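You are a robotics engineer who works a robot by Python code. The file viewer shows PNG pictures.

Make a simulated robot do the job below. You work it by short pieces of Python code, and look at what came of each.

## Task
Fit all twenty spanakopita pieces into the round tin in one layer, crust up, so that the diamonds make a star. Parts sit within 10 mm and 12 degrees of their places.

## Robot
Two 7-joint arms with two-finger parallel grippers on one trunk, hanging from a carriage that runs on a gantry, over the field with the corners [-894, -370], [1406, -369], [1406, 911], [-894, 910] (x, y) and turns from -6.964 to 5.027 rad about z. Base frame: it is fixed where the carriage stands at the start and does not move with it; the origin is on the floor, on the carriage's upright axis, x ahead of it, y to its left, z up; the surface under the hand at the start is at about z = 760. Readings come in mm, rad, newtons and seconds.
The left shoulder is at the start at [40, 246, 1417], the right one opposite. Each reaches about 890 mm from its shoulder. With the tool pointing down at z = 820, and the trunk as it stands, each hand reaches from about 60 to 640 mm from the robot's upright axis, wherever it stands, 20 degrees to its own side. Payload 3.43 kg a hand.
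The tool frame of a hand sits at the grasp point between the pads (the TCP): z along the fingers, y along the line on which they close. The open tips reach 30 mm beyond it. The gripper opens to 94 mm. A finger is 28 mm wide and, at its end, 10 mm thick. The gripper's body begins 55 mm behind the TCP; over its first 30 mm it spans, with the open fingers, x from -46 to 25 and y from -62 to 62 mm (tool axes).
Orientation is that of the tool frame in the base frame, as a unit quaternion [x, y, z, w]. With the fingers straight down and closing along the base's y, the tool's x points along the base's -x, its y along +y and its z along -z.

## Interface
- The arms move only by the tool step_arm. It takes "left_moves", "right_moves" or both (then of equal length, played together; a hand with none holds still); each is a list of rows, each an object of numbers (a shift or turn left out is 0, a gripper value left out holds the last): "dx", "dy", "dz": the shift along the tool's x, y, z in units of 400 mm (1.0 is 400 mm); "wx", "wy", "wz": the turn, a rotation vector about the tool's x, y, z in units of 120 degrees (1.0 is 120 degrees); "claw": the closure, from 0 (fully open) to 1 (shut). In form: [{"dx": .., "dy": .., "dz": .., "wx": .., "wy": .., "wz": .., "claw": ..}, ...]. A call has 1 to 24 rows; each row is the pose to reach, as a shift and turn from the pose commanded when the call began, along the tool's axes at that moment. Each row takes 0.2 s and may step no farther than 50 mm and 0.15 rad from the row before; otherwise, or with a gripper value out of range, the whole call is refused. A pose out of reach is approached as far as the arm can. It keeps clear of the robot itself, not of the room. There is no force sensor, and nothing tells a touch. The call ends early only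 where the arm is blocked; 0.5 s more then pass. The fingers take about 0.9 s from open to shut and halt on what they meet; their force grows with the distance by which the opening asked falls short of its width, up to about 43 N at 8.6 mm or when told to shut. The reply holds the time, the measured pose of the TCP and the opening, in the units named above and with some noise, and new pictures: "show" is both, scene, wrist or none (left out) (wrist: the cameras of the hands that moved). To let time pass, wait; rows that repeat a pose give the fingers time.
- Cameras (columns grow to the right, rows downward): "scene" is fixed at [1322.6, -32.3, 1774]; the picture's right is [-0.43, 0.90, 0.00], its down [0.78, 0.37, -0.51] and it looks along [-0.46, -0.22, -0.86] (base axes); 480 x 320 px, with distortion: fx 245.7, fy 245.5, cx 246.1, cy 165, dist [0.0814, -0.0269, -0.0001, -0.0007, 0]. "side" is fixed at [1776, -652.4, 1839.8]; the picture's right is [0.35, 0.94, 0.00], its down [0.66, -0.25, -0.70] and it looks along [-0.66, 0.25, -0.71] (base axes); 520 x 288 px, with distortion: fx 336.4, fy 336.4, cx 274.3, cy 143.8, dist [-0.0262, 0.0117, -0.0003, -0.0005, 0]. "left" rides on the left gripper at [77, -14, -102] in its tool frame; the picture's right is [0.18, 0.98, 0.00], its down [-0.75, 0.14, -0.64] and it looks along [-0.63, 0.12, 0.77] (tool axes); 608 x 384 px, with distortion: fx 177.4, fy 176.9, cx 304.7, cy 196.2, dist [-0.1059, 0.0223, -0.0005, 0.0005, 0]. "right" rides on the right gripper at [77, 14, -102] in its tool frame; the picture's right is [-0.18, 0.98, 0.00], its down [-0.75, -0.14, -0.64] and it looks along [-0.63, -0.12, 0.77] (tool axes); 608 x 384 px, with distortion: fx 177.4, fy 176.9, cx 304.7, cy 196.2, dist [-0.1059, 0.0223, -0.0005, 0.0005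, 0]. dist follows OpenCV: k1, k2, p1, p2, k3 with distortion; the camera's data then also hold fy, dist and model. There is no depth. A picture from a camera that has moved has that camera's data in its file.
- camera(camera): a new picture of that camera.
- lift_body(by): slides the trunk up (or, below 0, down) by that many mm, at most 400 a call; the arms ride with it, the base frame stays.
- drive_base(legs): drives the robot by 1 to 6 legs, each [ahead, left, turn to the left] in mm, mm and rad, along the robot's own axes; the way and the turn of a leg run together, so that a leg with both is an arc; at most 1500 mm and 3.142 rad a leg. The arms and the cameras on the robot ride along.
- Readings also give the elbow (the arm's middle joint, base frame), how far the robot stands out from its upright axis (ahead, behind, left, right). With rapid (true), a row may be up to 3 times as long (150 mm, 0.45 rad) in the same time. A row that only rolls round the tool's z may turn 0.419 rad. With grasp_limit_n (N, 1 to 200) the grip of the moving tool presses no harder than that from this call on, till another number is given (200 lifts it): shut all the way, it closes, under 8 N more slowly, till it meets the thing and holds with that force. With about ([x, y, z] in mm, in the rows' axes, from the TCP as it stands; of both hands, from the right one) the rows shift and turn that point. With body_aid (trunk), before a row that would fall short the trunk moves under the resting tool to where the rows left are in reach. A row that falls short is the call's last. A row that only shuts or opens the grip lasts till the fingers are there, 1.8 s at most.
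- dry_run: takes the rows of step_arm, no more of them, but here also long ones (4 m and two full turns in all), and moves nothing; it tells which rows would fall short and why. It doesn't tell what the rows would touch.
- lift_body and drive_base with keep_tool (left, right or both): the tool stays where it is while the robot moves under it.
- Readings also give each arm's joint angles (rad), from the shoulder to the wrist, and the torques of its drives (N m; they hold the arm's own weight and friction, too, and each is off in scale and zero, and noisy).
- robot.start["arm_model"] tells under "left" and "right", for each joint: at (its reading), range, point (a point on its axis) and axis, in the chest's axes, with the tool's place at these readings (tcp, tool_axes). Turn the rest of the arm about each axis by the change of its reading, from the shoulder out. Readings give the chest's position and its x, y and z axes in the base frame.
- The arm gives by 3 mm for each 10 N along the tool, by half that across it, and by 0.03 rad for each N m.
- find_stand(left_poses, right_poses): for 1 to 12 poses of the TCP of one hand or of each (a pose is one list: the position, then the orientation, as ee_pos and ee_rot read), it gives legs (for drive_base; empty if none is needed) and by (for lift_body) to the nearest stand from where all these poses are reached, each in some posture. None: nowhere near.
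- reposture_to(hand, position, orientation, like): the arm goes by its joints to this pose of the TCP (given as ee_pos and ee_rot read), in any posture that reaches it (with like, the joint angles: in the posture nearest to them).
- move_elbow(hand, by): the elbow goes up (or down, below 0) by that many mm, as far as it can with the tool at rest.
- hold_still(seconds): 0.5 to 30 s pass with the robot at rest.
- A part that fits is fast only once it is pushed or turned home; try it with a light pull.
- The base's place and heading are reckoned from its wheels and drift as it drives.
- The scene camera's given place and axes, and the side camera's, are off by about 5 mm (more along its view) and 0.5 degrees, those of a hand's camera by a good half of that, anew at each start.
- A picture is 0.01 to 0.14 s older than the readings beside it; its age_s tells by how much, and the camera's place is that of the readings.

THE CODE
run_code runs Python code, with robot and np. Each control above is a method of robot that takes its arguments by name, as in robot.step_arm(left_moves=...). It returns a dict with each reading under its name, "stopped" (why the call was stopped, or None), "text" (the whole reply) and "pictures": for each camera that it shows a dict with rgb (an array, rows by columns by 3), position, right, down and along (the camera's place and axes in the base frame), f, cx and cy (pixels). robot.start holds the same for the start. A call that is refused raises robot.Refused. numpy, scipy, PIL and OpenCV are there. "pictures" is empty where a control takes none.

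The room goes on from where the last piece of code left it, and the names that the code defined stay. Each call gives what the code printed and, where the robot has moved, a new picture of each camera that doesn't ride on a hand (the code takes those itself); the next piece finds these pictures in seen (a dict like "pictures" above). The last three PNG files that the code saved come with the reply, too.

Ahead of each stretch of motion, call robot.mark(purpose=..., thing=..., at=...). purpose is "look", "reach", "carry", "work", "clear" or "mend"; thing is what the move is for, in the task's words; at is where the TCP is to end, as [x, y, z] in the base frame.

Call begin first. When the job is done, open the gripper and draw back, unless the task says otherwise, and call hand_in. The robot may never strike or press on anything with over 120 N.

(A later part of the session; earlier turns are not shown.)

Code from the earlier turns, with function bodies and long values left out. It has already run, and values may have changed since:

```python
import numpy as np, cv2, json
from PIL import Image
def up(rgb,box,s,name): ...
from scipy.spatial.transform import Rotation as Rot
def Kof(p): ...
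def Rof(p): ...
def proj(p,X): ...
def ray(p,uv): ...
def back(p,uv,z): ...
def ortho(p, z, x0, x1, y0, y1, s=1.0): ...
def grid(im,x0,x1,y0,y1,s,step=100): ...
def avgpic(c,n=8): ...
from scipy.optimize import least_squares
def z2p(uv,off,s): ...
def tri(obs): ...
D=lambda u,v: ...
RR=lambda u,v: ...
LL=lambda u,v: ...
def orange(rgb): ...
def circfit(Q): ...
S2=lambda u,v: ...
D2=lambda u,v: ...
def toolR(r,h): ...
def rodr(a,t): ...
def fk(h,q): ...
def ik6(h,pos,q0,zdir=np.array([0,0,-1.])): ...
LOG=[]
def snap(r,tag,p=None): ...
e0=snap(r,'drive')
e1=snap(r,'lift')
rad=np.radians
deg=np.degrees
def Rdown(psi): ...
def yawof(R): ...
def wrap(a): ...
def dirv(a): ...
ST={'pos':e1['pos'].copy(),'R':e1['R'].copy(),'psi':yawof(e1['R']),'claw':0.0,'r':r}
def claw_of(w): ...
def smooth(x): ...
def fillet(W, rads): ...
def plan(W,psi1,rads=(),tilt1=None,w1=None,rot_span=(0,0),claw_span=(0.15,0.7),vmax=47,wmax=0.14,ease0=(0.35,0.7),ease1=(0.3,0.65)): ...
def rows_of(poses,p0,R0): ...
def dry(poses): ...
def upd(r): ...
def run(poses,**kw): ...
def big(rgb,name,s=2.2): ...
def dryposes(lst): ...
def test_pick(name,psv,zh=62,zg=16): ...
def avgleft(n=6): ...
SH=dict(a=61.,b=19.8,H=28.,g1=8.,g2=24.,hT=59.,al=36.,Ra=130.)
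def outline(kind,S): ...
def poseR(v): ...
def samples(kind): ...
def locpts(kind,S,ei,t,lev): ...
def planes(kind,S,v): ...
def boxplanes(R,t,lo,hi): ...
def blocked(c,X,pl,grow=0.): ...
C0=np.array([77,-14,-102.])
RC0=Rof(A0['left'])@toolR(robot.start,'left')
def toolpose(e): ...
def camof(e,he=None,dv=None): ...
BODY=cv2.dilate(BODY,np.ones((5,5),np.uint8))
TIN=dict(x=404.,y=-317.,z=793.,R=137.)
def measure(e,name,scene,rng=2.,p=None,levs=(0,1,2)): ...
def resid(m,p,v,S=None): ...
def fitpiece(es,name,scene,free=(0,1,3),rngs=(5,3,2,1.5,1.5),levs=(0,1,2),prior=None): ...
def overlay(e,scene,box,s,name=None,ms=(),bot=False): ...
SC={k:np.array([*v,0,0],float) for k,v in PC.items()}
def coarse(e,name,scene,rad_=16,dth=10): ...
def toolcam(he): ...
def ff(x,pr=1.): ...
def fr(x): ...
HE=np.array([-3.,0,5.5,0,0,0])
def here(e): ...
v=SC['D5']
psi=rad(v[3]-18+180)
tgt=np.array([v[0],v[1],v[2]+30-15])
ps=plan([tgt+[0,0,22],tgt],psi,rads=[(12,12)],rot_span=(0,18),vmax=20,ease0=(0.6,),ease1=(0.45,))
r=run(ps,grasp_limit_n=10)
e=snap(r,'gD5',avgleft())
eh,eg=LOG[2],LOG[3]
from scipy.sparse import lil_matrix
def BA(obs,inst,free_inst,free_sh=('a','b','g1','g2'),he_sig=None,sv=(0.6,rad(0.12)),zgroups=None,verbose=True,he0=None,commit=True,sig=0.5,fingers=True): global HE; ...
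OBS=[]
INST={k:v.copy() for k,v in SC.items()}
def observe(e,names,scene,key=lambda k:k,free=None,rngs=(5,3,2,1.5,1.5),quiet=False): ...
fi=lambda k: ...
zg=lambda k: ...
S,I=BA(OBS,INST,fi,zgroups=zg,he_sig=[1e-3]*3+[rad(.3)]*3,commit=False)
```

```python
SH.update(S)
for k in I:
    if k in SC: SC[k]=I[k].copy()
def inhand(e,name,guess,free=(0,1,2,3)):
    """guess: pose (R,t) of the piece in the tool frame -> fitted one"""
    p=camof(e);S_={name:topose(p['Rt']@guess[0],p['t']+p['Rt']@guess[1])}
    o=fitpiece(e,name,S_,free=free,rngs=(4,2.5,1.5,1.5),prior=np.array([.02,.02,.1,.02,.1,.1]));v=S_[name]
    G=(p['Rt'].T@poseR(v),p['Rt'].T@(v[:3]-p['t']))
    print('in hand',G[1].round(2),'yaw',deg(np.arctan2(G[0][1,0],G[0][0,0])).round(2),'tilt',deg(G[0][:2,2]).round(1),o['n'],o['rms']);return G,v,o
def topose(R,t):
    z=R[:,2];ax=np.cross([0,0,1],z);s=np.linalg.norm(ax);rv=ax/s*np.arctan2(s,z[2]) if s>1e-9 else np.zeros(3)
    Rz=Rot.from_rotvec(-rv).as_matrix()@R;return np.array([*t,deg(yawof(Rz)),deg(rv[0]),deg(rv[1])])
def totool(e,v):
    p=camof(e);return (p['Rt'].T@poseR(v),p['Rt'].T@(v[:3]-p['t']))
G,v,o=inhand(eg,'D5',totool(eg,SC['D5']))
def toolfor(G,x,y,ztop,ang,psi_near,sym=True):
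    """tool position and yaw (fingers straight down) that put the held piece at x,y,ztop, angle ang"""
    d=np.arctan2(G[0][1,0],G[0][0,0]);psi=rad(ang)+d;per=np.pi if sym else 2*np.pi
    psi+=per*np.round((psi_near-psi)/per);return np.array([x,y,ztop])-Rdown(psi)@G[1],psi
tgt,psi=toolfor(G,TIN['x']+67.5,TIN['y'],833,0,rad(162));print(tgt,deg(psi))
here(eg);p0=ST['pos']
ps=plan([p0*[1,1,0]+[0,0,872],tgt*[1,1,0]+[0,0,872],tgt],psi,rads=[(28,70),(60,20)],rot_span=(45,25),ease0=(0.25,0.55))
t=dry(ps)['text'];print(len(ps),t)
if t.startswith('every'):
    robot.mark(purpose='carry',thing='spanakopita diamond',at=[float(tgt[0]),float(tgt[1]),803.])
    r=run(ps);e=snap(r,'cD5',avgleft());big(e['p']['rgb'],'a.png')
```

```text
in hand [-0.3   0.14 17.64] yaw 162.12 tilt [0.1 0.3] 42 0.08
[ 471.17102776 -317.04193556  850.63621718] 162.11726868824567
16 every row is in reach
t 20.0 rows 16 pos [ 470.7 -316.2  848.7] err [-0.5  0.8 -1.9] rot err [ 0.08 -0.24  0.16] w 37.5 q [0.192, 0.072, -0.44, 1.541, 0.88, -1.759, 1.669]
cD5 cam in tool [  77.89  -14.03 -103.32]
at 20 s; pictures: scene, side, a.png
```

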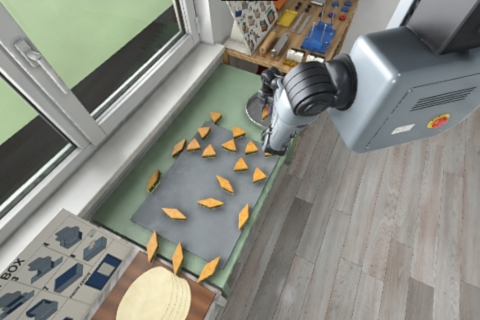

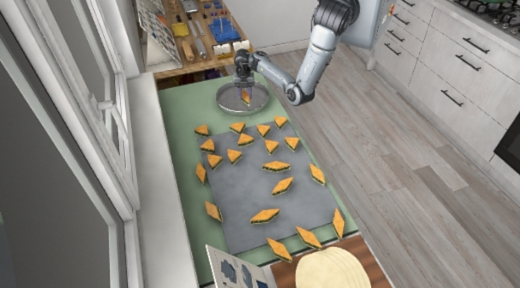

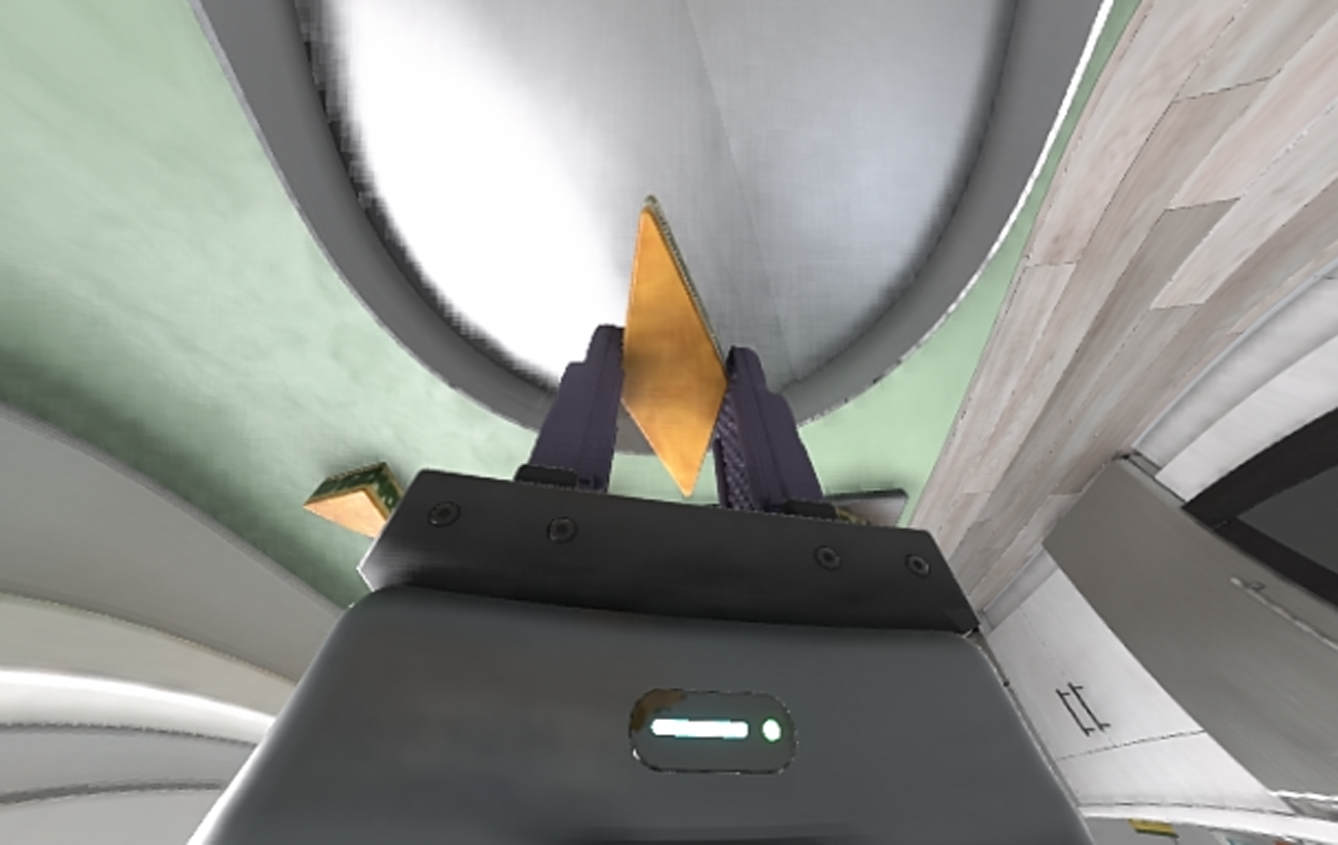

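```python
ec=e
G,v,o=inhand(ec,'D5',G)
def tinmeas(e,circ,rng,mode='rim',scene=None):
    p=camof(e);an=np.radians(np.arange(0,360,2.));cx,cy,z,R_=circ
    W=lambda a,r:np.c_[cx+r*np.cos(a),cy+r*np.sin(a),np.full(len(a),z)]
    X=W(an,R_);uv=proj(p,X);tan=proj(p,W(an+0.005,R_))-uv;tan/=np.linalg.norm(tan,axis=1,keepdims=True)+1e-12
    n=np.c_[tan[:,1],-tan[:,0]];n*=np.sign((n*(proj(p,W(an,R_+1))-uv)).sum(1))[:,None];c=p['position']
    cc=(X-c)@Rof(p).T;ok=(uv[:,0]>8)&(uv[:,0]<599)&(uv[:,1]>8)&(uv[:,1]<375)&(np.hypot(cc[:,0],cc[:,1])<2.0*cc[:,2])
    ok&=BODY[np.clip(uv[:,1],0,383).astype(int),np.clip(uv[:,0],0,607).astype(int)]==0
    ok&=((c[0]-cx)*np.cos(an)+(c[1]-cy)*np.sin(an))<R_-15
    h=e['w']/2
    for s in(1,-1):
        lo,hi=[-18,h-1,-60],[18,h+21,32]
        if s<0: lo[1],hi[1]=-hi[1],-lo[1]
        ok&=~blocked(c,X,boxplanes(p['Rt'],p['t'],lo,hi),2)
    for k,w in (scene or {}).items(): ok&=~blocked(c,X,planes(k[0],SH,w),2 if w[2]>z+5 or mode!='rim' else -1)
    f32=e['p']['rgb'].astype(np.float32);s=np.arange(-rng-1,rng+1.01,0.125);prof=0
    for o in(-1,0,1):
        G_=(uv[:,None]+n[:,None]*s[None,:,None]+tan[:,None]*o).astype(np.float32);prof=prof+cv2.remap(f32,G_[...,0],G_[...,1],cv2.INTER_CUBIC)/3
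    if mode=='rim':
        gr=(prof[...,1]-0.5*(prof[...,0]+prof[...,2]));g=gr[:,12:]-gr[:,:-12];s2=s[6:-6];thr=6
    else:
        l=prof.mean(2);g=-(l[:,8:]-l[:,:-8]);s2=s[4:-4];thr=6
    j=g.argmax(1);pk=g.max(1);ok&=(j>0)&(j<len(s2)-1)&(pk>thr)
    wgt=np.clip(g-0.6*pk[:,None],0,None)*(np.abs(s2[None]-s2[j][:,None])<1.5);off=(wgt*s2).sum(1)/(wgt.sum(1)+1e-9)
    return dict(an=an[ok],uv=(uv+n*off[:,None])[ok],n=n[ok])
def tinres(m,p,c): return ((proj(p,np.c_[c[0]+c[3]*np.cos(m['an']),c[1]+c[3]*np.sin(m['an']),np.full(len(m['an']),c[2])])-m['uv'])*m['n']).sum(1)
def tinfit(es,circ,free=(0,1,2,3),mode='rim',scenes=None,rngs=(7,4,2.5,2.5)):
    circ=np.array(circ,float);free=list(free);cams=[camof(q) for q in es]
    for rg in rngs:
        ms=[tinmeas(q,circ,rg,mode,scenes and scenes[i]) for i,q in enumerate(es)]
        def f(x):
            c=circ.copy();c[free]=x;return np.concatenate([tinres(m,p,c) for m,p in zip(ms,cams)])
        r_=least_squares(f,circ[free],loss='soft_l1',f_scale=0.4);circ[free]=r_.x
    return circ,ms,round(float(np.median(np.abs(r_.fun))),2)
c_,ms,rm=tinfit([e0,e1,ec],[405,-317,788,138],scenes=[{}, {}, {'D5':v}]);print(c_.round(1),rm,[len(m['an']) for m in ms])
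for q,s_ in((e0,{}),(e1,{}),(ec,{'D5':v})):
    print(tinfit([q],c_,free=(0,1,3),scenes=[s_])[::2])
B=(250,560,-470,-160)
im=ortho(camof(ec),c_[2],*B,3.5);cv2.circle(im,(int((c_[0]-250)*3.5),int((-160-c_[1])*3.5)),int(c_[3]*3.5),(255,0,0),1);Image.fromarray(im).save('a.png')
im=ortho(camof(ec),759,*B,3.5);cv2.circle(im,(int((c_[0]-250)*3.5),int((-160-c_[1])*3.5)),int(133*3.5),(255,0,0),1);Image.fromarray(im).save('b.png')
up(ec['p']['rgb'],(380,0,530,200),6,'c.png')
```

```text
in hand [-0.6   0.1  17.92] yaw 162.06 tilt [0.1 0.3] 42 0.08
[ 404.2 -313.3  790.4  138.1] 0.23 [101, 99, 71]
(array([ 404.63891364, -313.11915485,  790.36087637,  138.28124445]), 0.08)
(array([ 403.47191653, -313.6838038 ,  790.36087637,  138.01544517]), 0.09)
(array([ 405.00016917, -313.3322399 ,  790.36087637,  137.92632705]), 0.08)
at 20 s; pictures: a.png, b.png, c.png
```

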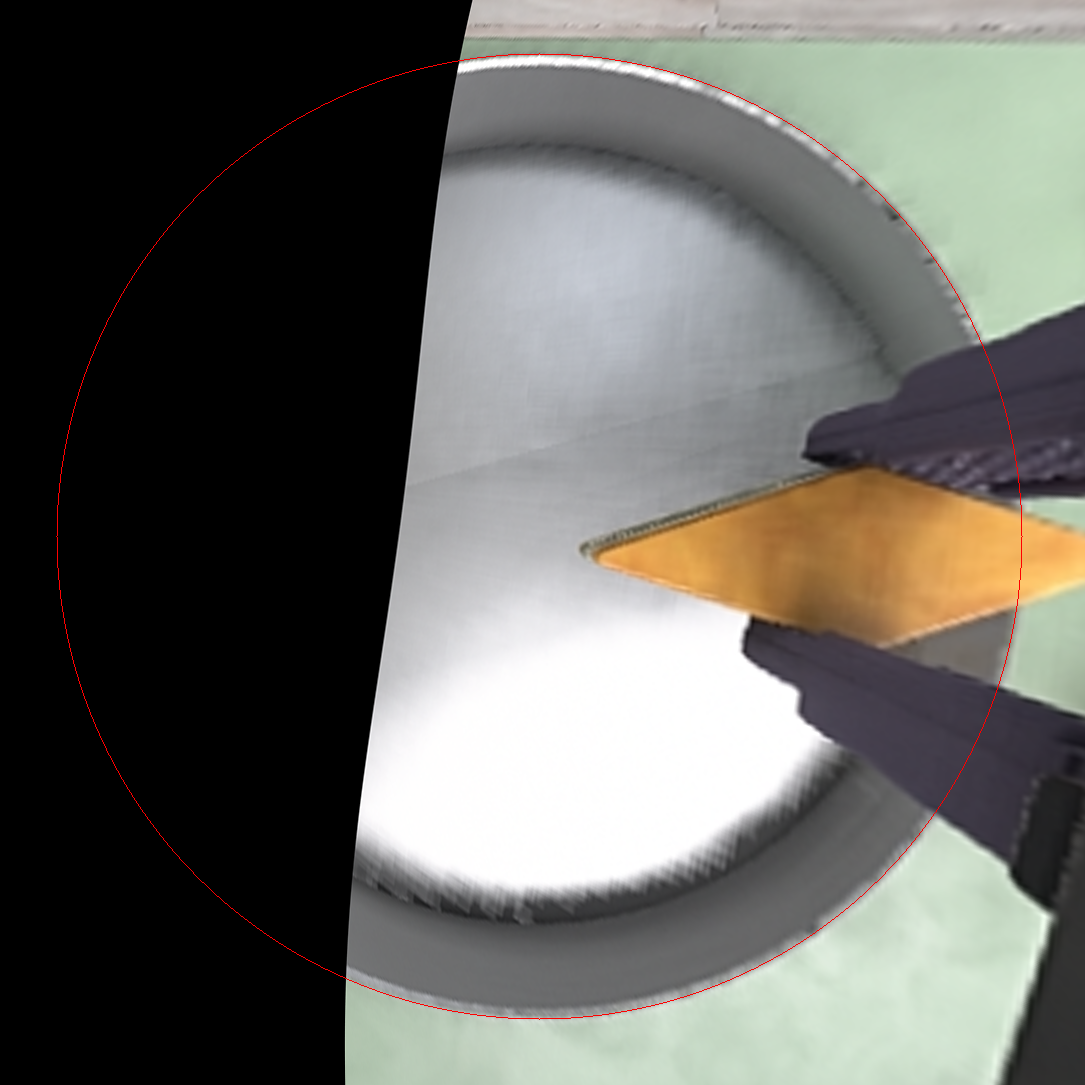

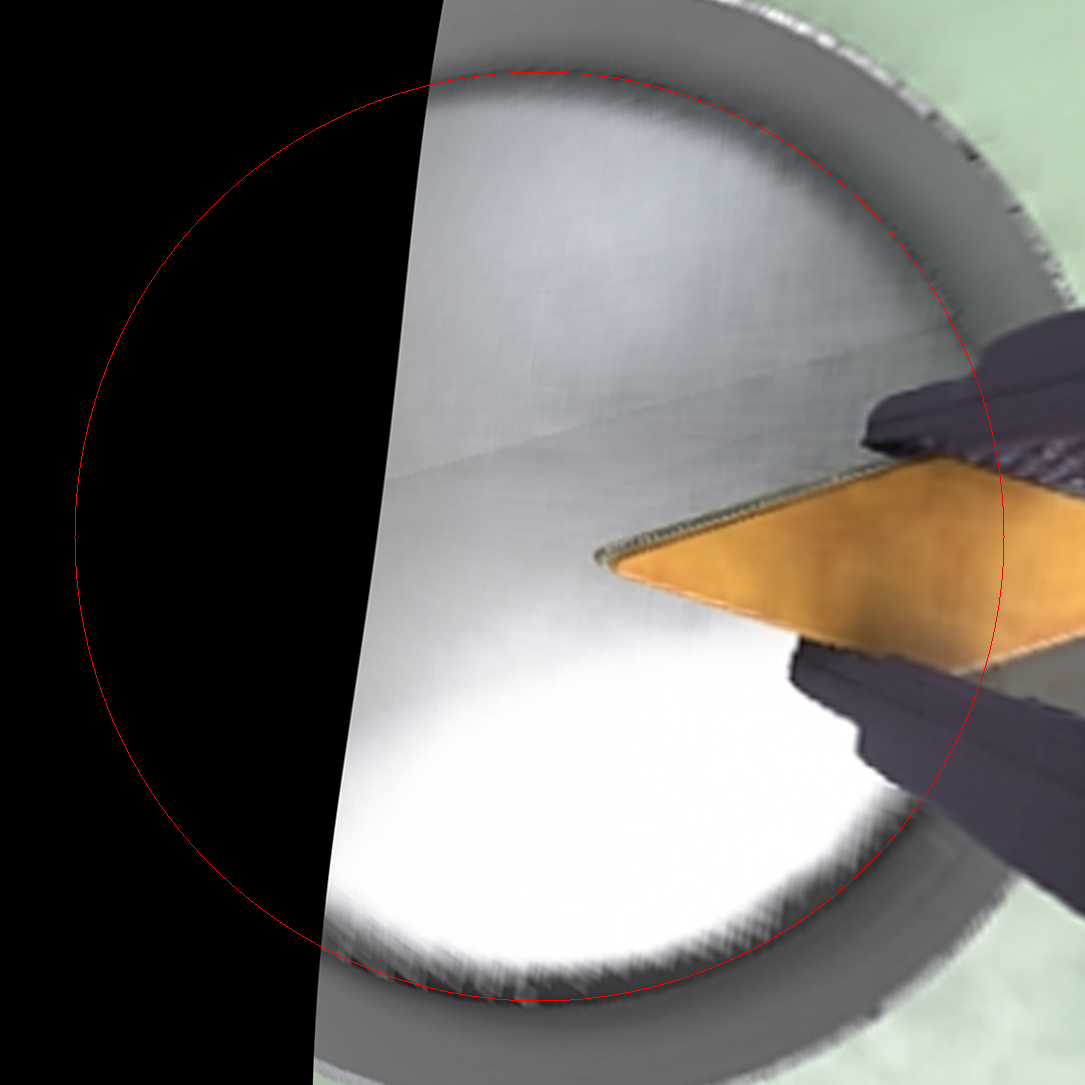

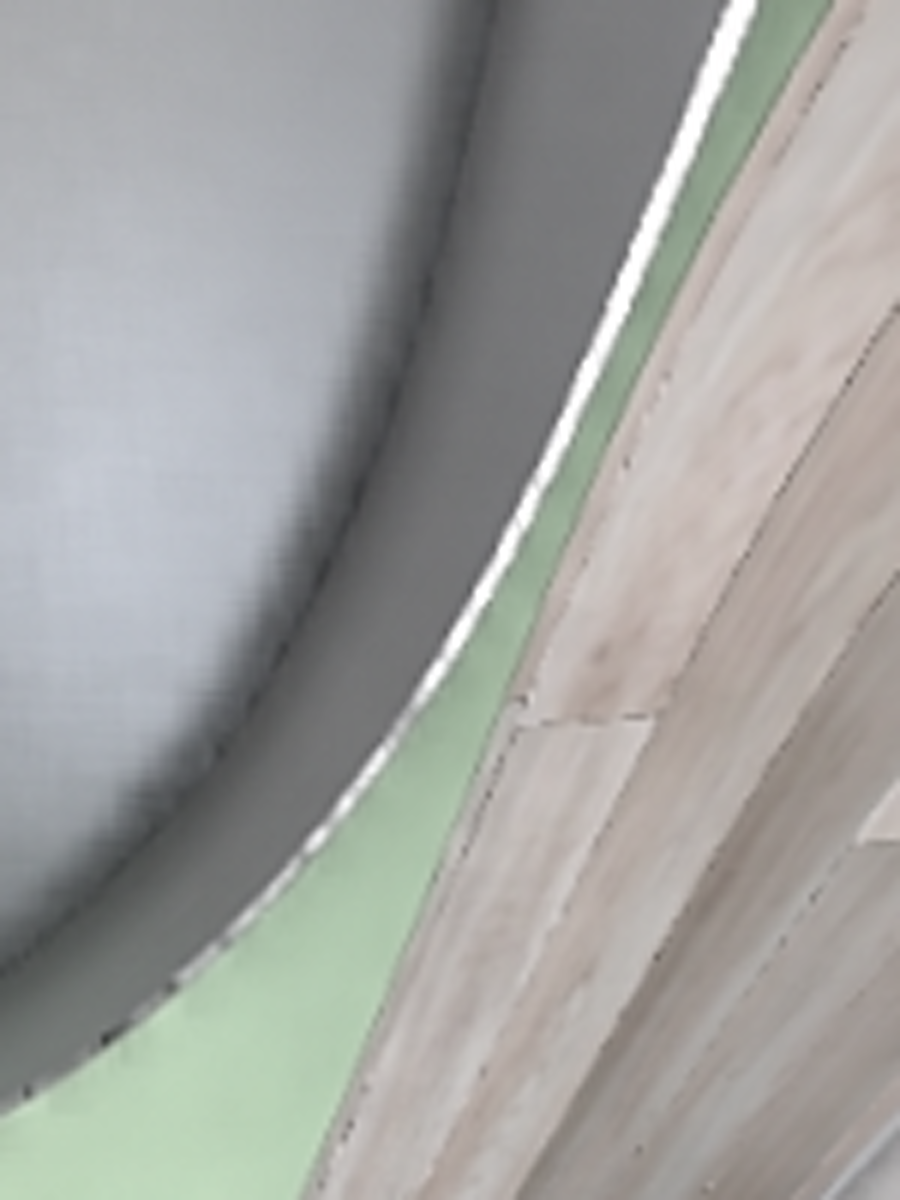

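```python
TIN.update(x=404.6,y=-313.3,z=790.4,R=138.)
for k in SC:
    if k[0]=='T': SC[k][2]=796.5
SC['T10'][2]=785;SC['D10'][2]=785
ims=[]
for q in(e0,e1):
    ms=[]
    for k in(['T5','T6','T9','T10','T3','T7','T8'] if q is e0 else ['T5','T9','T10']):
        S_={a:b.copy() for a,b in SC.items()}
        b=coarse(q,k,S_);o=fitpiece(q,k,S_);print(q['tag'],k,S_[k].round(1),o and (o['n'],o['rms']))
        if o and o['n']>25: SC[k]=S_[k];ms+=o['ms']
    ims.append(overlay(q,SC,(440,0,608,240),4,None,ms,True))
Image.fromarray(np.hstack(ims)).save('a.png')
for q,s_ in((e0,{}),(e1,{}),(ec,{'D5':v})):
    ims.append(None)
B=(250,560,-470,-160);ims=[]
for q in(e0,e1):
    im=ortho(camof(q),759,*B,2.2);im=(255*(im/255.)**0.6).astype(np.uint8)
    for a in np.radians(np.arange(0,360,15)): cv2.circle(im,(int((404.2+135*np.cos(a)-250)*2.2),int((-160+313.3-135*np.sin(a))*2.2)),1,(255,0,0),-1)
    ims.append(im)
Image.fromarray(np.hstack(ims)).save('b.png')
Image.fromarray(np.hstack([overlay(eg,SC,(10,55,180,225),4,None,(),True),overlay(eg,SC,(360,90,530,260),4,None,(),True)])).save('c.png')
```

```text
drive T5 [ 632.2 -402.7  796.5   -3.1    0.     0. ] (74, 0.11)
drive T6 [ 743.6 -396.9  796.5  182.9    0.     0. ] (9, 0.12)
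drive T9 [ 707.2 -556.3  796.5  -89.8    0.     0. ] (74, 0.12)
drive T10 [ 584.8 -559.7  785.   136.7    0.     0. ] (72, 0.33)
drive T3 [ 701.  -289.   796.5   94.4    0.     0. ] (20, 0.23)
drive T7 [ 798.  -472.   796.5   85.     0.     0. ] None
drive T8 [ 799.7 -561.   796.5  122.     0.     0. ] (16, 0.41)
lift T5 [ 630.7 -402.8  796.5   -3.1    0.     0. ] (74, 0.24)
lift T9 [ 705.3 -556.4  796.5  -90.3    0.     0. ] (48, 0.13)
lift T10 [ 582.9 -560.   785.   136.2    0.     0. ] (70, 0.24)
at 20 s; pictures: a.png, b.png, c.png
```

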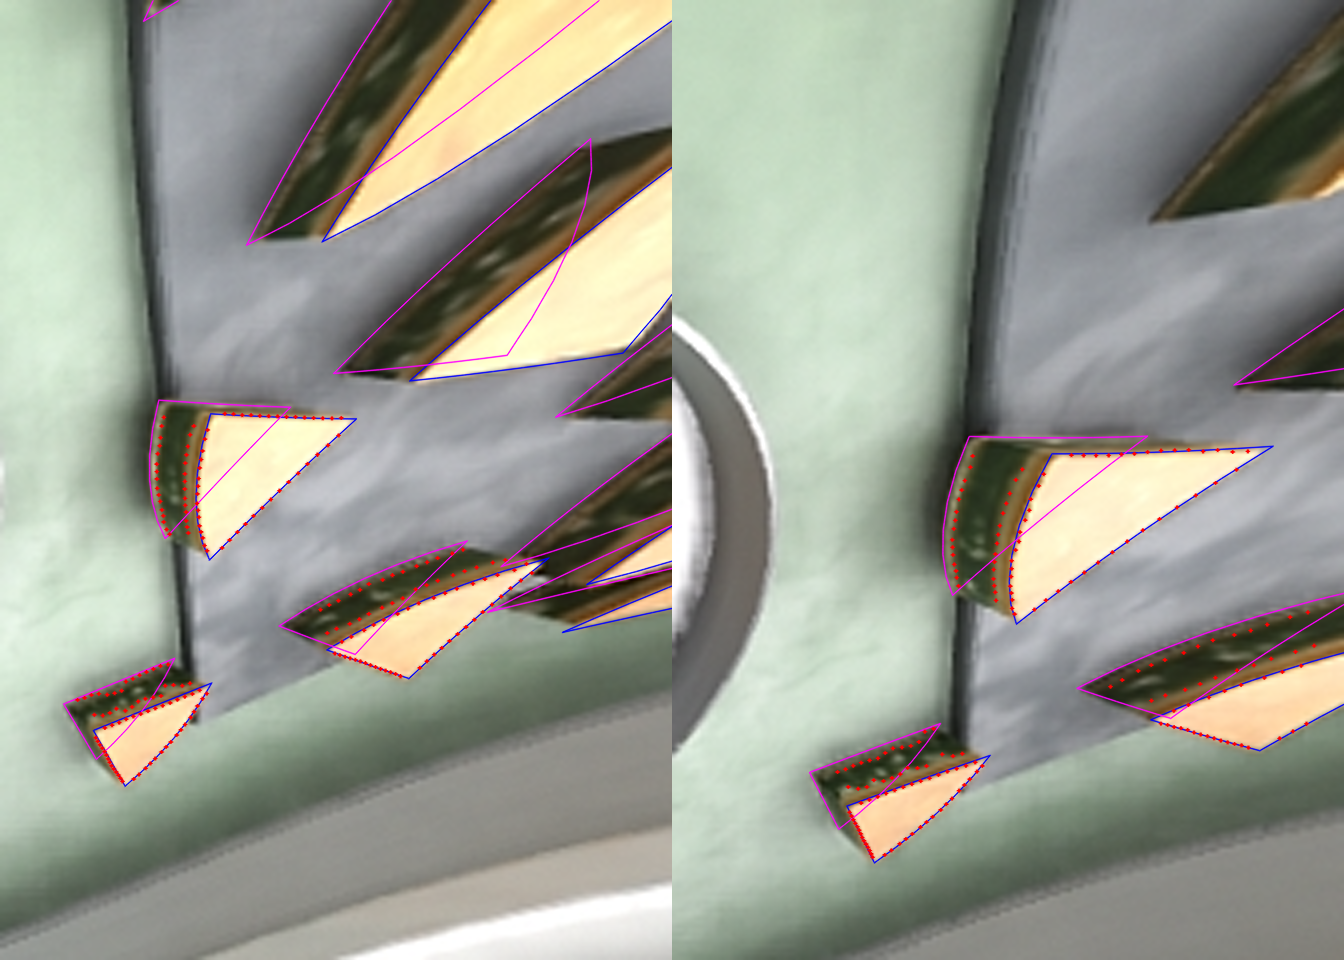

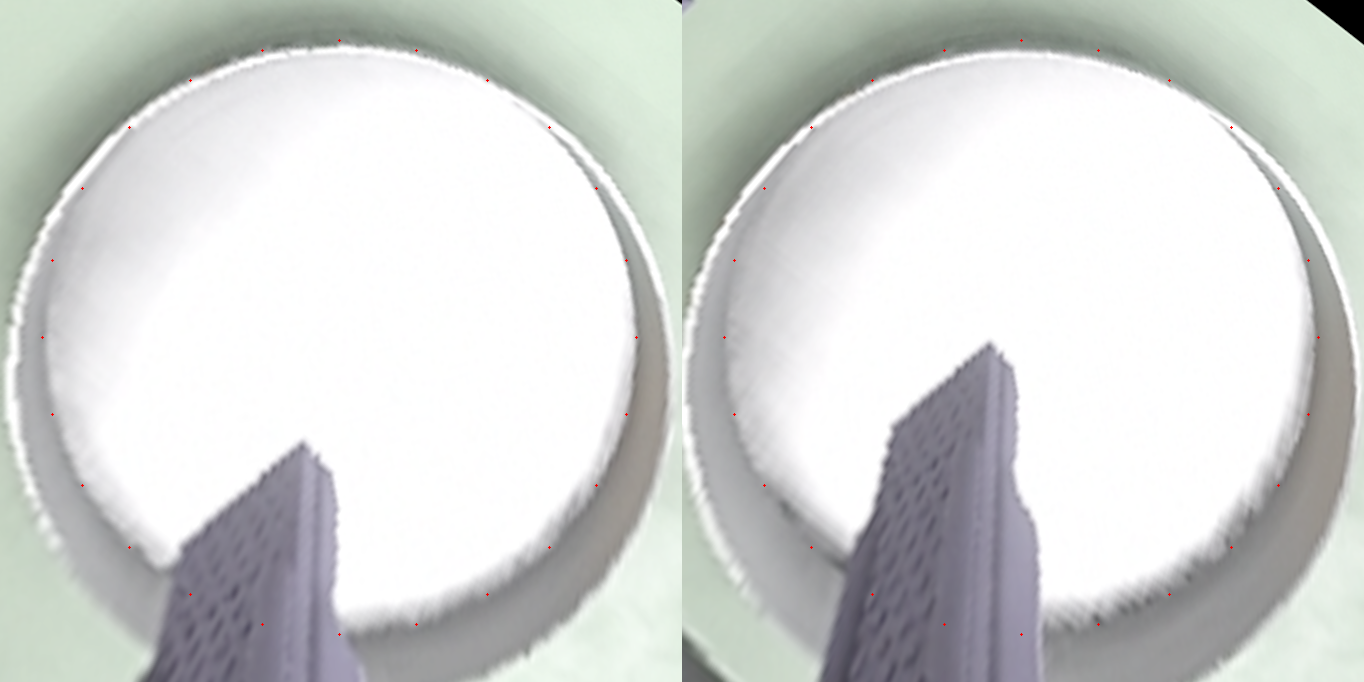

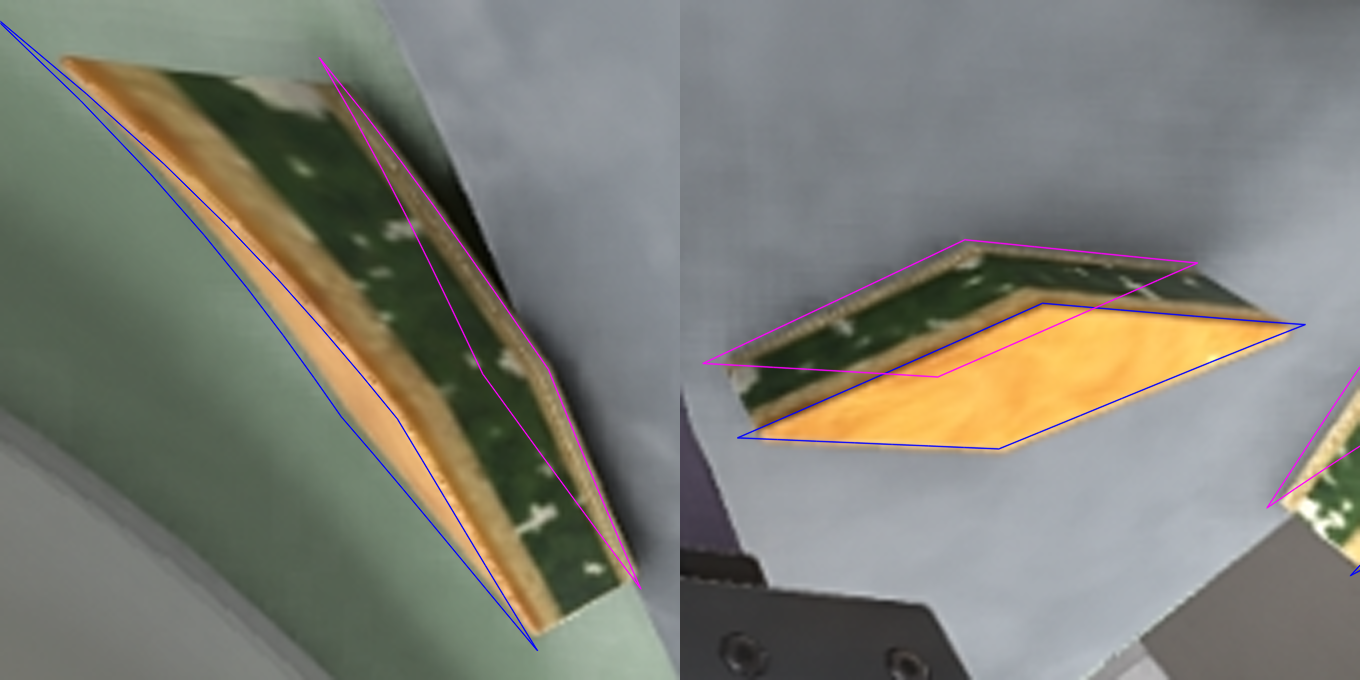

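```python
SH['H']=26.
O2=[];I2={}
for q,names in((e0,['T5','T9','T10']),(e1,['T5','T9','T10']),(ec,['T10'])):
    S_={a:b.copy() for a,b in SC.items()}
    for k in names:
        o=fitpiece(q,k,S_,free=(0,1,2,3),rngs=(3,2,1.5),prior=np.array([.02,.02,.05,.02,.02,.02]));print(q['tag'],k,S_[k].round(1),o['n'],o['rms'])
        O2.append((q,k,o['ms'][0]));I2.setdefault(k,S_[k])
S,I=BA(OBS+O2,{**INST,**I2},lambda k:(0,1,2,3,4,5) if k in('D8',) else (0,1,3),free_sh=('a','b','g1','g2','hT','al'),zgroups=lambda k:None if k=='D8' else('table' if k=='T10' else 'board'),he_sig=[2,2,1e-3]+[rad(.3)]*3,commit=False)
for k in('T5','T9','T10','D8'): print(k,I[k].round(1))
# bottom edge along vertical lines of near faces
for q,k in((eg,'D3'),(eh,'D3'),(eh,'D9'),(eh,'D1')):
    S_={k:SC[k].copy()};fitpiece(q,k,S_,free=(0,1,2,3));w=S_[k];p=camof(q);N,d=planes('D',SH,w)
    for i in range(4):
        if N[i]@p['position']-d[i]>60:
            O=outline('D',SH);ts=np.linspace(.2,.7,30);zz=np.arange(19,31,1.)
            X=np.array([[np.r_[O[i]*(1-t)+O[(i+1)%4]*t,-z] for t in ts] for z in zz])@poseR(w).T+w[:3];uv=proj(p,X).astype(np.float32)
            if uv[...,1].min()>0:
                c=cv2.remap(q['p']['rgb'].astype(np.float32),uv[...,0],uv[...,1],cv2.INTER_CUBIC).mean(1);print(q['tag'],k,i,'R',c[:,0].round(),'R-B',(c[:,0]-c[:,2]).round())
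# floor/wall crease in the near view
p=camof(ec)
for a0 in(30,60,90,-50,-70,-90):
    an=np.radians(np.linspace(a0-8,a0+8,30));zz=np.arange(752,767,1.)
    X=np.array([np.c_[405+135*np.cos(an),-313.3+135*np.sin(an),np.full(30,z)] for z in zz]);uv=proj(p,X).astype(np.float32)
    print(a0,cv2.remap(ec['p']['rgb'].astype(np.float32),uv[...,0],uv[...,1],cv2.INTER_CUBIC).mean((1,2)).round())
```

```text
drive T5 [ 630.8 -400.7  798.5   -3.2    0.     0. ] 74 0.1
drive T9 [ 707.7 -557.   796.   -89.8    0.     0. ] 74 0.12
drive T10 [ 583.2 -557.3  787.2  137.     0.     0. ] 63 0.24
lift T5 [ 630.6 -402.7  796.6   -3.2    0.     0. ] 75 0.26
lift T9 [ 707.  -559.   795.1  -90.2    0.     0. ] 45 0.12
lift T10 [ 583.5 -561.4  784.2  136.2    0.     0. ] 70 0.24
cD5 T10 [ 584.5 -563.2  782.7  137.3    0.     0. ] 55 0.37
rms 0.146 HE [-2.32  0.94  5.5 ] [ 0.09 -0.18 -0.02] sd [1.08 1.41 0.  ] [0.1  0.16 0.29]
{'a': (61.54, 0.97), 'b': (19.98, 0.32), 'g1': (7.28, 0.16), 'g2': (22.94, 0.35), 'hT': (58.91, 0.75), 'al': (35.98, 0.46)} {'board': (array([794.42]), array([2.14])), 'table': (array([783.36]), array([2.59]))}
   hD5 [0.44 0.42 0.62] [-0.02  0.   -0.08]
   gD5 [-0.44 -0.42 -0.43] [-0.05 -0.04  0.07]
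   drive [-0.1  -0.1  -0.09] [-0.01  0.   -0.05]
   lift [ 0.15  0.05 -0.01] [-0.02 -0.02  0.06]
   cD5 [-0.05  0.04 -0.09] [ 0.01  0.01 -0.01]
T5 [ 633.3 -404.9  794.4   -3.1    0.     0. ]
T9 [ 708.3 -559.4  794.4  -89.9    0.     0. ]
T10 [ 585.  -563.1  783.4  137.     0.     0. ]
D8 [ 1.0378e+03 -6.2410e+02  7.8830e+02  1.7100e+01  2.6100e+01 -9.0000e-01]
gD5 D3 1 R [ 44.  42.  46.  66.  98. 122. 128. 118. 104.  95.  95.  96.] R-B [ 9. 12. 18. 27. 35. 38. 36. 27. 16.  5. -2. -6.]
hD5 D3 1 R [ 48.  48.  57.  80. 114. 141. 148. 136. 119. 107. 103. 103.] R-B [13. 17. 23. 29. 33. 34. 32. 26. 18. 10.  3. -2.]
hD5 D9 2 R [ 61.  49.  51.  86. 142. 159. 164. 157. 133. 110. 106. 107.] R-B [10. 11. 19. 35. 53. 61. 58. 45. 27. 10. -2. -7.]
hD5 D1 2 R [ 69.  69.  78. 121. 177. 205. 218. 201. 152. 124. 124. 127.] R-B [14. 17. 29. 46. 64. 71. 65. 48. 27.  8. -4. -9.]
hD5 D1 3 R [ 76.  84.  98. 136. 184. 219. 237. 220. 170. 133. 131. 136.] R-B [15. 20. 31. 47. 62. 69. 64. 50. 31. 13. -1. -8.]
30 [94. 91. 87. 84. 81. 79. 79. 80. 82. 84. 86. 87. 88. 89. 90.]
60 [89. 87. 84. 80. 77. 75. 77. 80. 82. 84. 85. 87. 89. 91. 93.]
90 [ 90.  86.  83.  79.  74.  75.  81.  86.  89.  92.  95.  99. 102. 104.
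 107.]
-50 [68. 64. 60. 56. 53. 54. 60. 67. 72. 74. 75. 77. 78. 80. 81.]
-70 [68. 65. 61. 57. 54. 56. 63. 70. 74. 75. 75. 77. 78. 81. 83.]
-90 [67. 64. 61. 57. 52. 51. 59. 68. 73. 75. 78. 80. 83. 85. 88.]
at 20 s; pictures: none, as the robot has not moved
```

```python
SH.update(H=27.,hT=58.,al=36.)
def T44(R,t): T=np.eye(4);T[:3,:3]=R;T[:3,3]=t;return T
def meas44(e):
    Rt=Rof(e['p']).T@RC0;t=e['p']['position']-Rt@C0
    return T44(Rot.from_matrix([Rt,e['R']]).mean().as_matrix(),0.5*(t+e['pos']))
CH=[np.eye(4)];ME=[(0,meas44(e1))]
for base,tg_,q in((T44(e1['R'],e1['pos']),T44(Rdown(rad(177.3)),[1034,-460,862]),eh),(T44(*toolpose(eh)),T44(Rdown(rad(176.6)),[1030.6,-456.5,811.3]),eg),(T44(*toolpose(eg)),T44(ps[-1][1],ps[-1][0]),ec)):
    CH.append(CH[-1]@np.linalg.inv(base)@tg_);ME.append((len(CH)-1,meas44(q)))
def cmdest(n=14,show=False):
    use=ME[-n:];last=CH[-1];T0=use[-1][1]@np.linalg.inv(CH[use[-1][0]])@last
    def mk(x): return T44(Rot.from_rotvec(x[3:]).as_matrix()@T0[:3,:3],T0[:3,3]+x[:3])
    def f(x):
        T=mk(x)@np.linalg.inv(last);o=[]
        for i,M in use:
            C=T@CH[i];o.append(np.r_[M[:3,3]-C[:3,3],deg(Rot.from_matrix(M[:3,:3]@C[:3,:3].T).as_rotvec())*5])
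        return np.concatenate(o)
    r_=least_squares(f,np.zeros(6))
    if show: print((r_.fun.reshape(-1,6)/[1,1,1,5,5,5]).round(2))
    return mk(r_.x)
T=cmdest(show=True);print(T.round(4))
```

```text
[[-0.45  0.54  0.05 -0.01 -0.02  0.13]
 [-0.59 -1.01 -1.26 -0.17 -0.08 -0.07]
 [ 0.96  0.06  0.66  0.03  0.1   0.13]
 [ 0.07  0.41  0.56  0.1  -0.18  0.16]]
[[-9.514000e-01  3.079000e-01  1.800000e-03  4.702578e+02]
 [ 3.079000e-01  9.514000e-01 -8.000000e-04 -3.166051e+02]
 [-2.000000e-03 -2.000000e-04 -1.000000e+00  8.488592e+02]
 [ 0.000000e+00  0.000000e+00  0.000000e+00  1.000000e+00]]
at 20 s; pictures: none, as the robot has not moved
```

```python
def here(e=None):
    T=cmdest();ST['pos']=T[:3,3].copy();ST['R']=T[:3,:3].copy();ST['psi']+=wrap(yawof(ST['R'])-ST['psi'])
def run(poses,tag,navg=6,**kw):
    p0,R0=ST['pos'],ST['R'];n=len(poses);k=int(np.ceil(n/24));parts=np.array_split(np.arange(n),k)
    for j,idx in enumerate(parts):
        ps=[poses[i] for i in idx]
        r=robot.step_arm(left_moves=rows_of(ps,p0,R0),**kw)
        CH.append(CH[-1]@np.linalg.inv(T44(R0,p0))@T44(ps[-1][1],ps[-1][0]))
        for _,R,cl in ps:
            ST['psi']+=wrap(yawof(R)-ST['psi'])
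            if cl is not None: ST['claw']=cl
        upd(r);p0,R0=ps[-1][0],ps[-1][1]
        if r['stopped'] or np.linalg.norm(ST['pos']-p0)>8: print('!!',r['text']);raise RuntimeError('stopped')
    e=dict(tag=tag,p=avgleft(navg),pos=np.array(r['left_ee_pos']),R=toolR(r,'left'),w=r['left_width'],q=r['left_joint angles'],chest=r['chest position']);LOG.append(e)
    M=meas44(e);ME.append((len(CH)-1,M))
    print(tag,'t',r['t'],'rows',n,'pos',M[:3,3].round(1),'err',(M[:3,3]-p0).round(1),deg(Rot.from_matrix(M[:3,:3]@R0.T).as_rotvec()).round(2),'w',r['left_width'],'q',r['left_joint angles'],'chest z',r['chest position'][2])
    here();return e
def down(tgt,psi,tilt1=None,above=20,vmax=18):
    return plan([tgt+[0,0,above],tgt],psi,rads=[(10,8)],tilt1=tilt1,rot_span=(0,above-2),vmax=vmax,ease0=(0.6,),ease1=(0.25,0.6))
RC=67.;ZT=785.
def slotD(a): return TIN['x']+RC*np.cos(rad(a)),TIN['y']+RC*np.sin(rad(a))
here();tgt,psi=toolfor(G,*slotD(0),ZT,0,ST['psi']);print(tgt,deg(psi))
ps=down(tgt,psi,above=30);ps+=[(ps[-1][0],ps[-1][1],None),(ps[-1][0],ps[-1][1],claw_of(46))]
print([(p-tgt).round(1) for p,_,_ in ps])
robot.mark(purpose='carry',thing='spanakopita diamond',at=[float(x) for x in tgt])
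e=run(ps,'rD5');big(e['p']['rgb'],'a.png')
SC['D5']=np.array([*slotD(0),ZT,0,0,0.]);o=fitpiece(e,'D5',SC,free=(0,1,2,3));print(SC['D5'].round(1),o['n'],o['rms'],'want',slotD(0))
print(tinfit([e],[404.6,-313.3,790.4,138],free=(0,1,2),scenes=[{'D5':SC['D5']}])[::2])
```

```text
[ 470.99632991 -313.20487102  802.92031837] 162.06231738105942
[array([-0.4, -1.7, 38.1]), array([-0. , -0.1, 24.8]), array([ 0. ,  0. , 11.4]), array([0. , 0. , 3.4]), array([0., 0., 0.]), array([0., 0., 0.]), array([0., 0., 0.])]
rD5 t 21.8 rows 7 pos [ 470.4 -311.8  802.2] err [-0.6  1.4 -0.8] [ 0.11 -0.31  0.11] w 45.5 q [0.155, -0.04, -0.321, 1.415, 0.843, -1.587, 1.597] chest z 1350.8
[ 4.713e+02 -3.122e+02  7.877e+02 -1.000e-01  0.000e+00  0.000e+00] 50 0.17 want (np.float64(471.6), np.float64(-313.3))
(array([ 405.07239618, -312.50106966,  791.01439242,  138.        ]), 0.07)
at 22 s; pictures: scene, side, a.png
```

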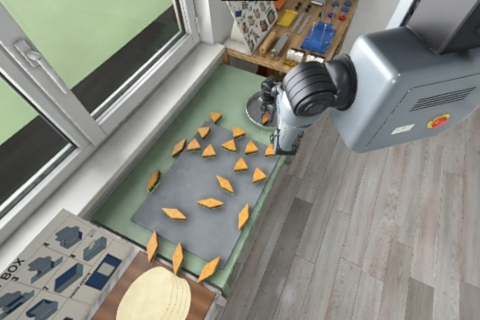

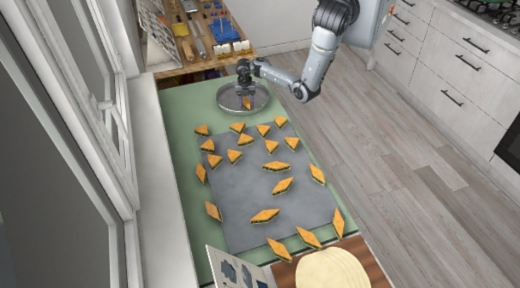

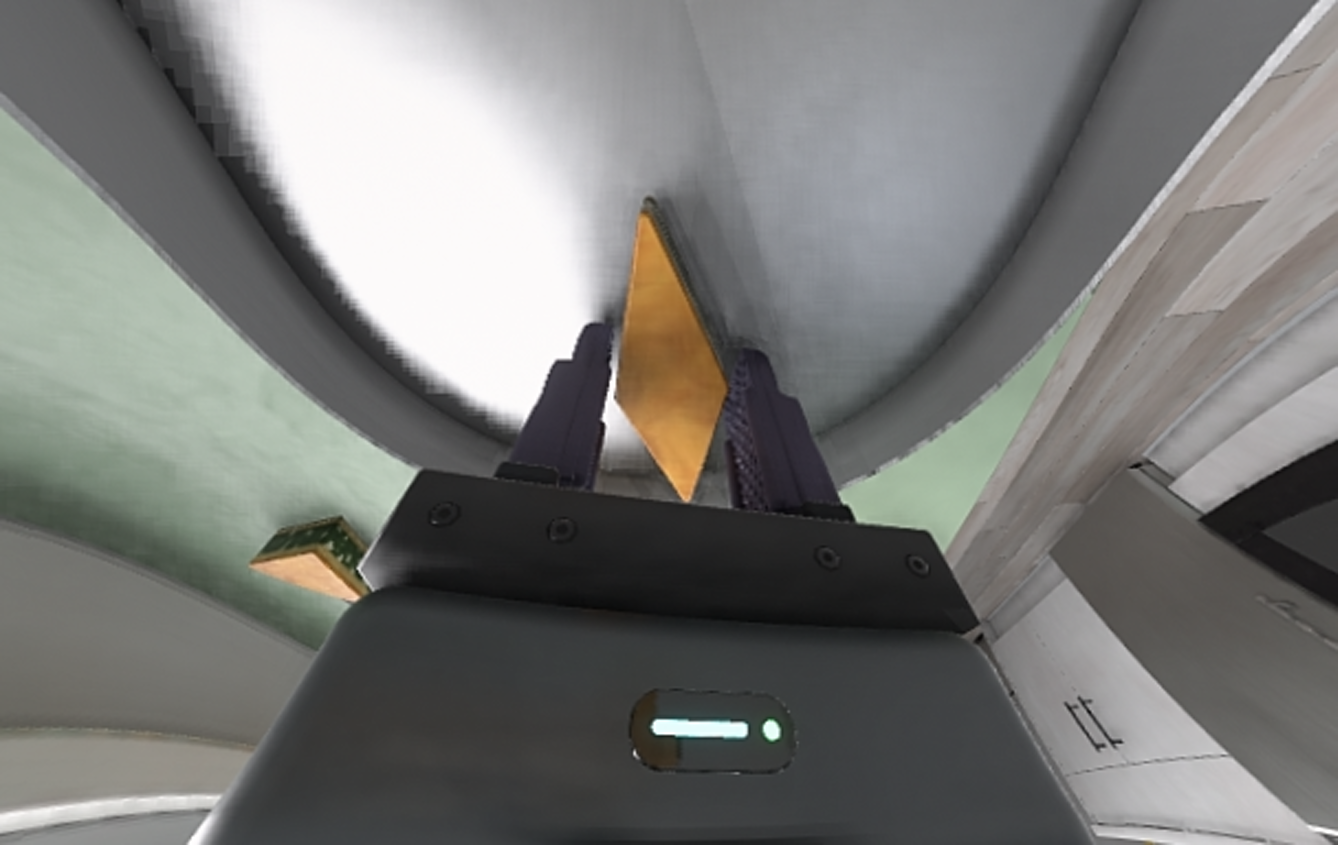

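```python
ZT=787.4;ZB=796.5
PLACED=['D5'];OBS+=O2;INST.update(I2);INST['T10'][2]=784.5;SC['T10']=np.array([584,-561,784.5,137,0,0.])
NAME={'D':'spanakopita diamond','T':'spanakopita rim piece'}
def fl(v): return [round(float(x),1) for x in v]
def grasp_pose(name,psi_deg,s,off,depth):
    v=SC[name];psi=rad(v[3]+s);psi+=np.pi*np.round((rad(psi_deg)-psi)/np.pi)
    return v[:3]+off*dirv(psi)+[0,0,30-depth],psi
def travel(tgt,psi,zt=874,via=None,up=30,dn=None,**kw):
    p0=ST['pos'];W=[p0*[1,1,0]+[0,0,zt]];rads=[(up,70)]
    if via is not None: W.append(np.array([via[0],via[1],zt]));rads.append((250,250))
    W+=[tgt*[1,1,0]+[0,0,max(zt,tgt[2]+6)],tgt];rads.append((70,dn or 30))
    return plan(W,psi,rads=rads,rot_span=(max(zt-p0[2]-up,5)+8,25),ease0=(0.25,0.55),**kw)
def go(ps,tag,purpose,name,at,**kw):
    t=dry(ps)['text']
    if not t.startswith('every'): print('DRY',len(ps),t);raise RuntimeError('dry')
    robot.mark(purpose=purpose,thing=NAME[name[0]],at=fl(at));return run(ps,tag,**kw)
def reach(name,psi_deg,s,off,depth,w=62,via=None,zt=874,hover=46,**kw):
    g,psi=grasp_pose(name,psi_deg,s,off,depth);ps=travel(g+[0,0,hover],psi,zt=zt,via=via,w1=w,claw_span=(0.2,0.7),**kw)
    JOB.update(name=name,psi=deg(psi),s=s,off=off,depth=depth)
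    e=go(ps,'h'+name,'reach',name,g)
    old=SC[name].copy();coarse(e,name,SC);o=fitpiece(e,name,SC);S_={name:SC[name].copy()};o2=fitpiece(e,name,S_,free=(0,1,2,3,4,5),rngs=(2,1.5))
    print(name,SC[name].round(1),'was',old[:4].round(1),o['n'],o['rms'],'| free',S_[name].round(1),o2['rms'])
    overlay(e,{k:v for k,v in SC.items() if np.hypot(*(v[:2]-SC[name][:2]))<220},(90,0,520,260),3,'a.png',o['ms']);return e
JOB={}
e=reach('D9',231,-18,-11,14)
```

```text
hD9 t 25.3 rows 14 pos [ 928.4 -317.4  857.8] err [ 0.4 -0.9 -0.7] [0.14 0.06 0.24] w 61.5 q [-0.463, -0.138, 0.695, 2.107, 1.115, -1.785, 1.541] chest z 1349.6
D9 [ 918.8 -324.1  796.5   69.7    0.     0. ] was [ 921.2 -325.2  796.5   69.5] 56 0.12 | free [ 918.4 -324.6  797.6   69.7   -1.1   -2.7] 0.12
at 25 s; pictures: scene, side, a.png
```

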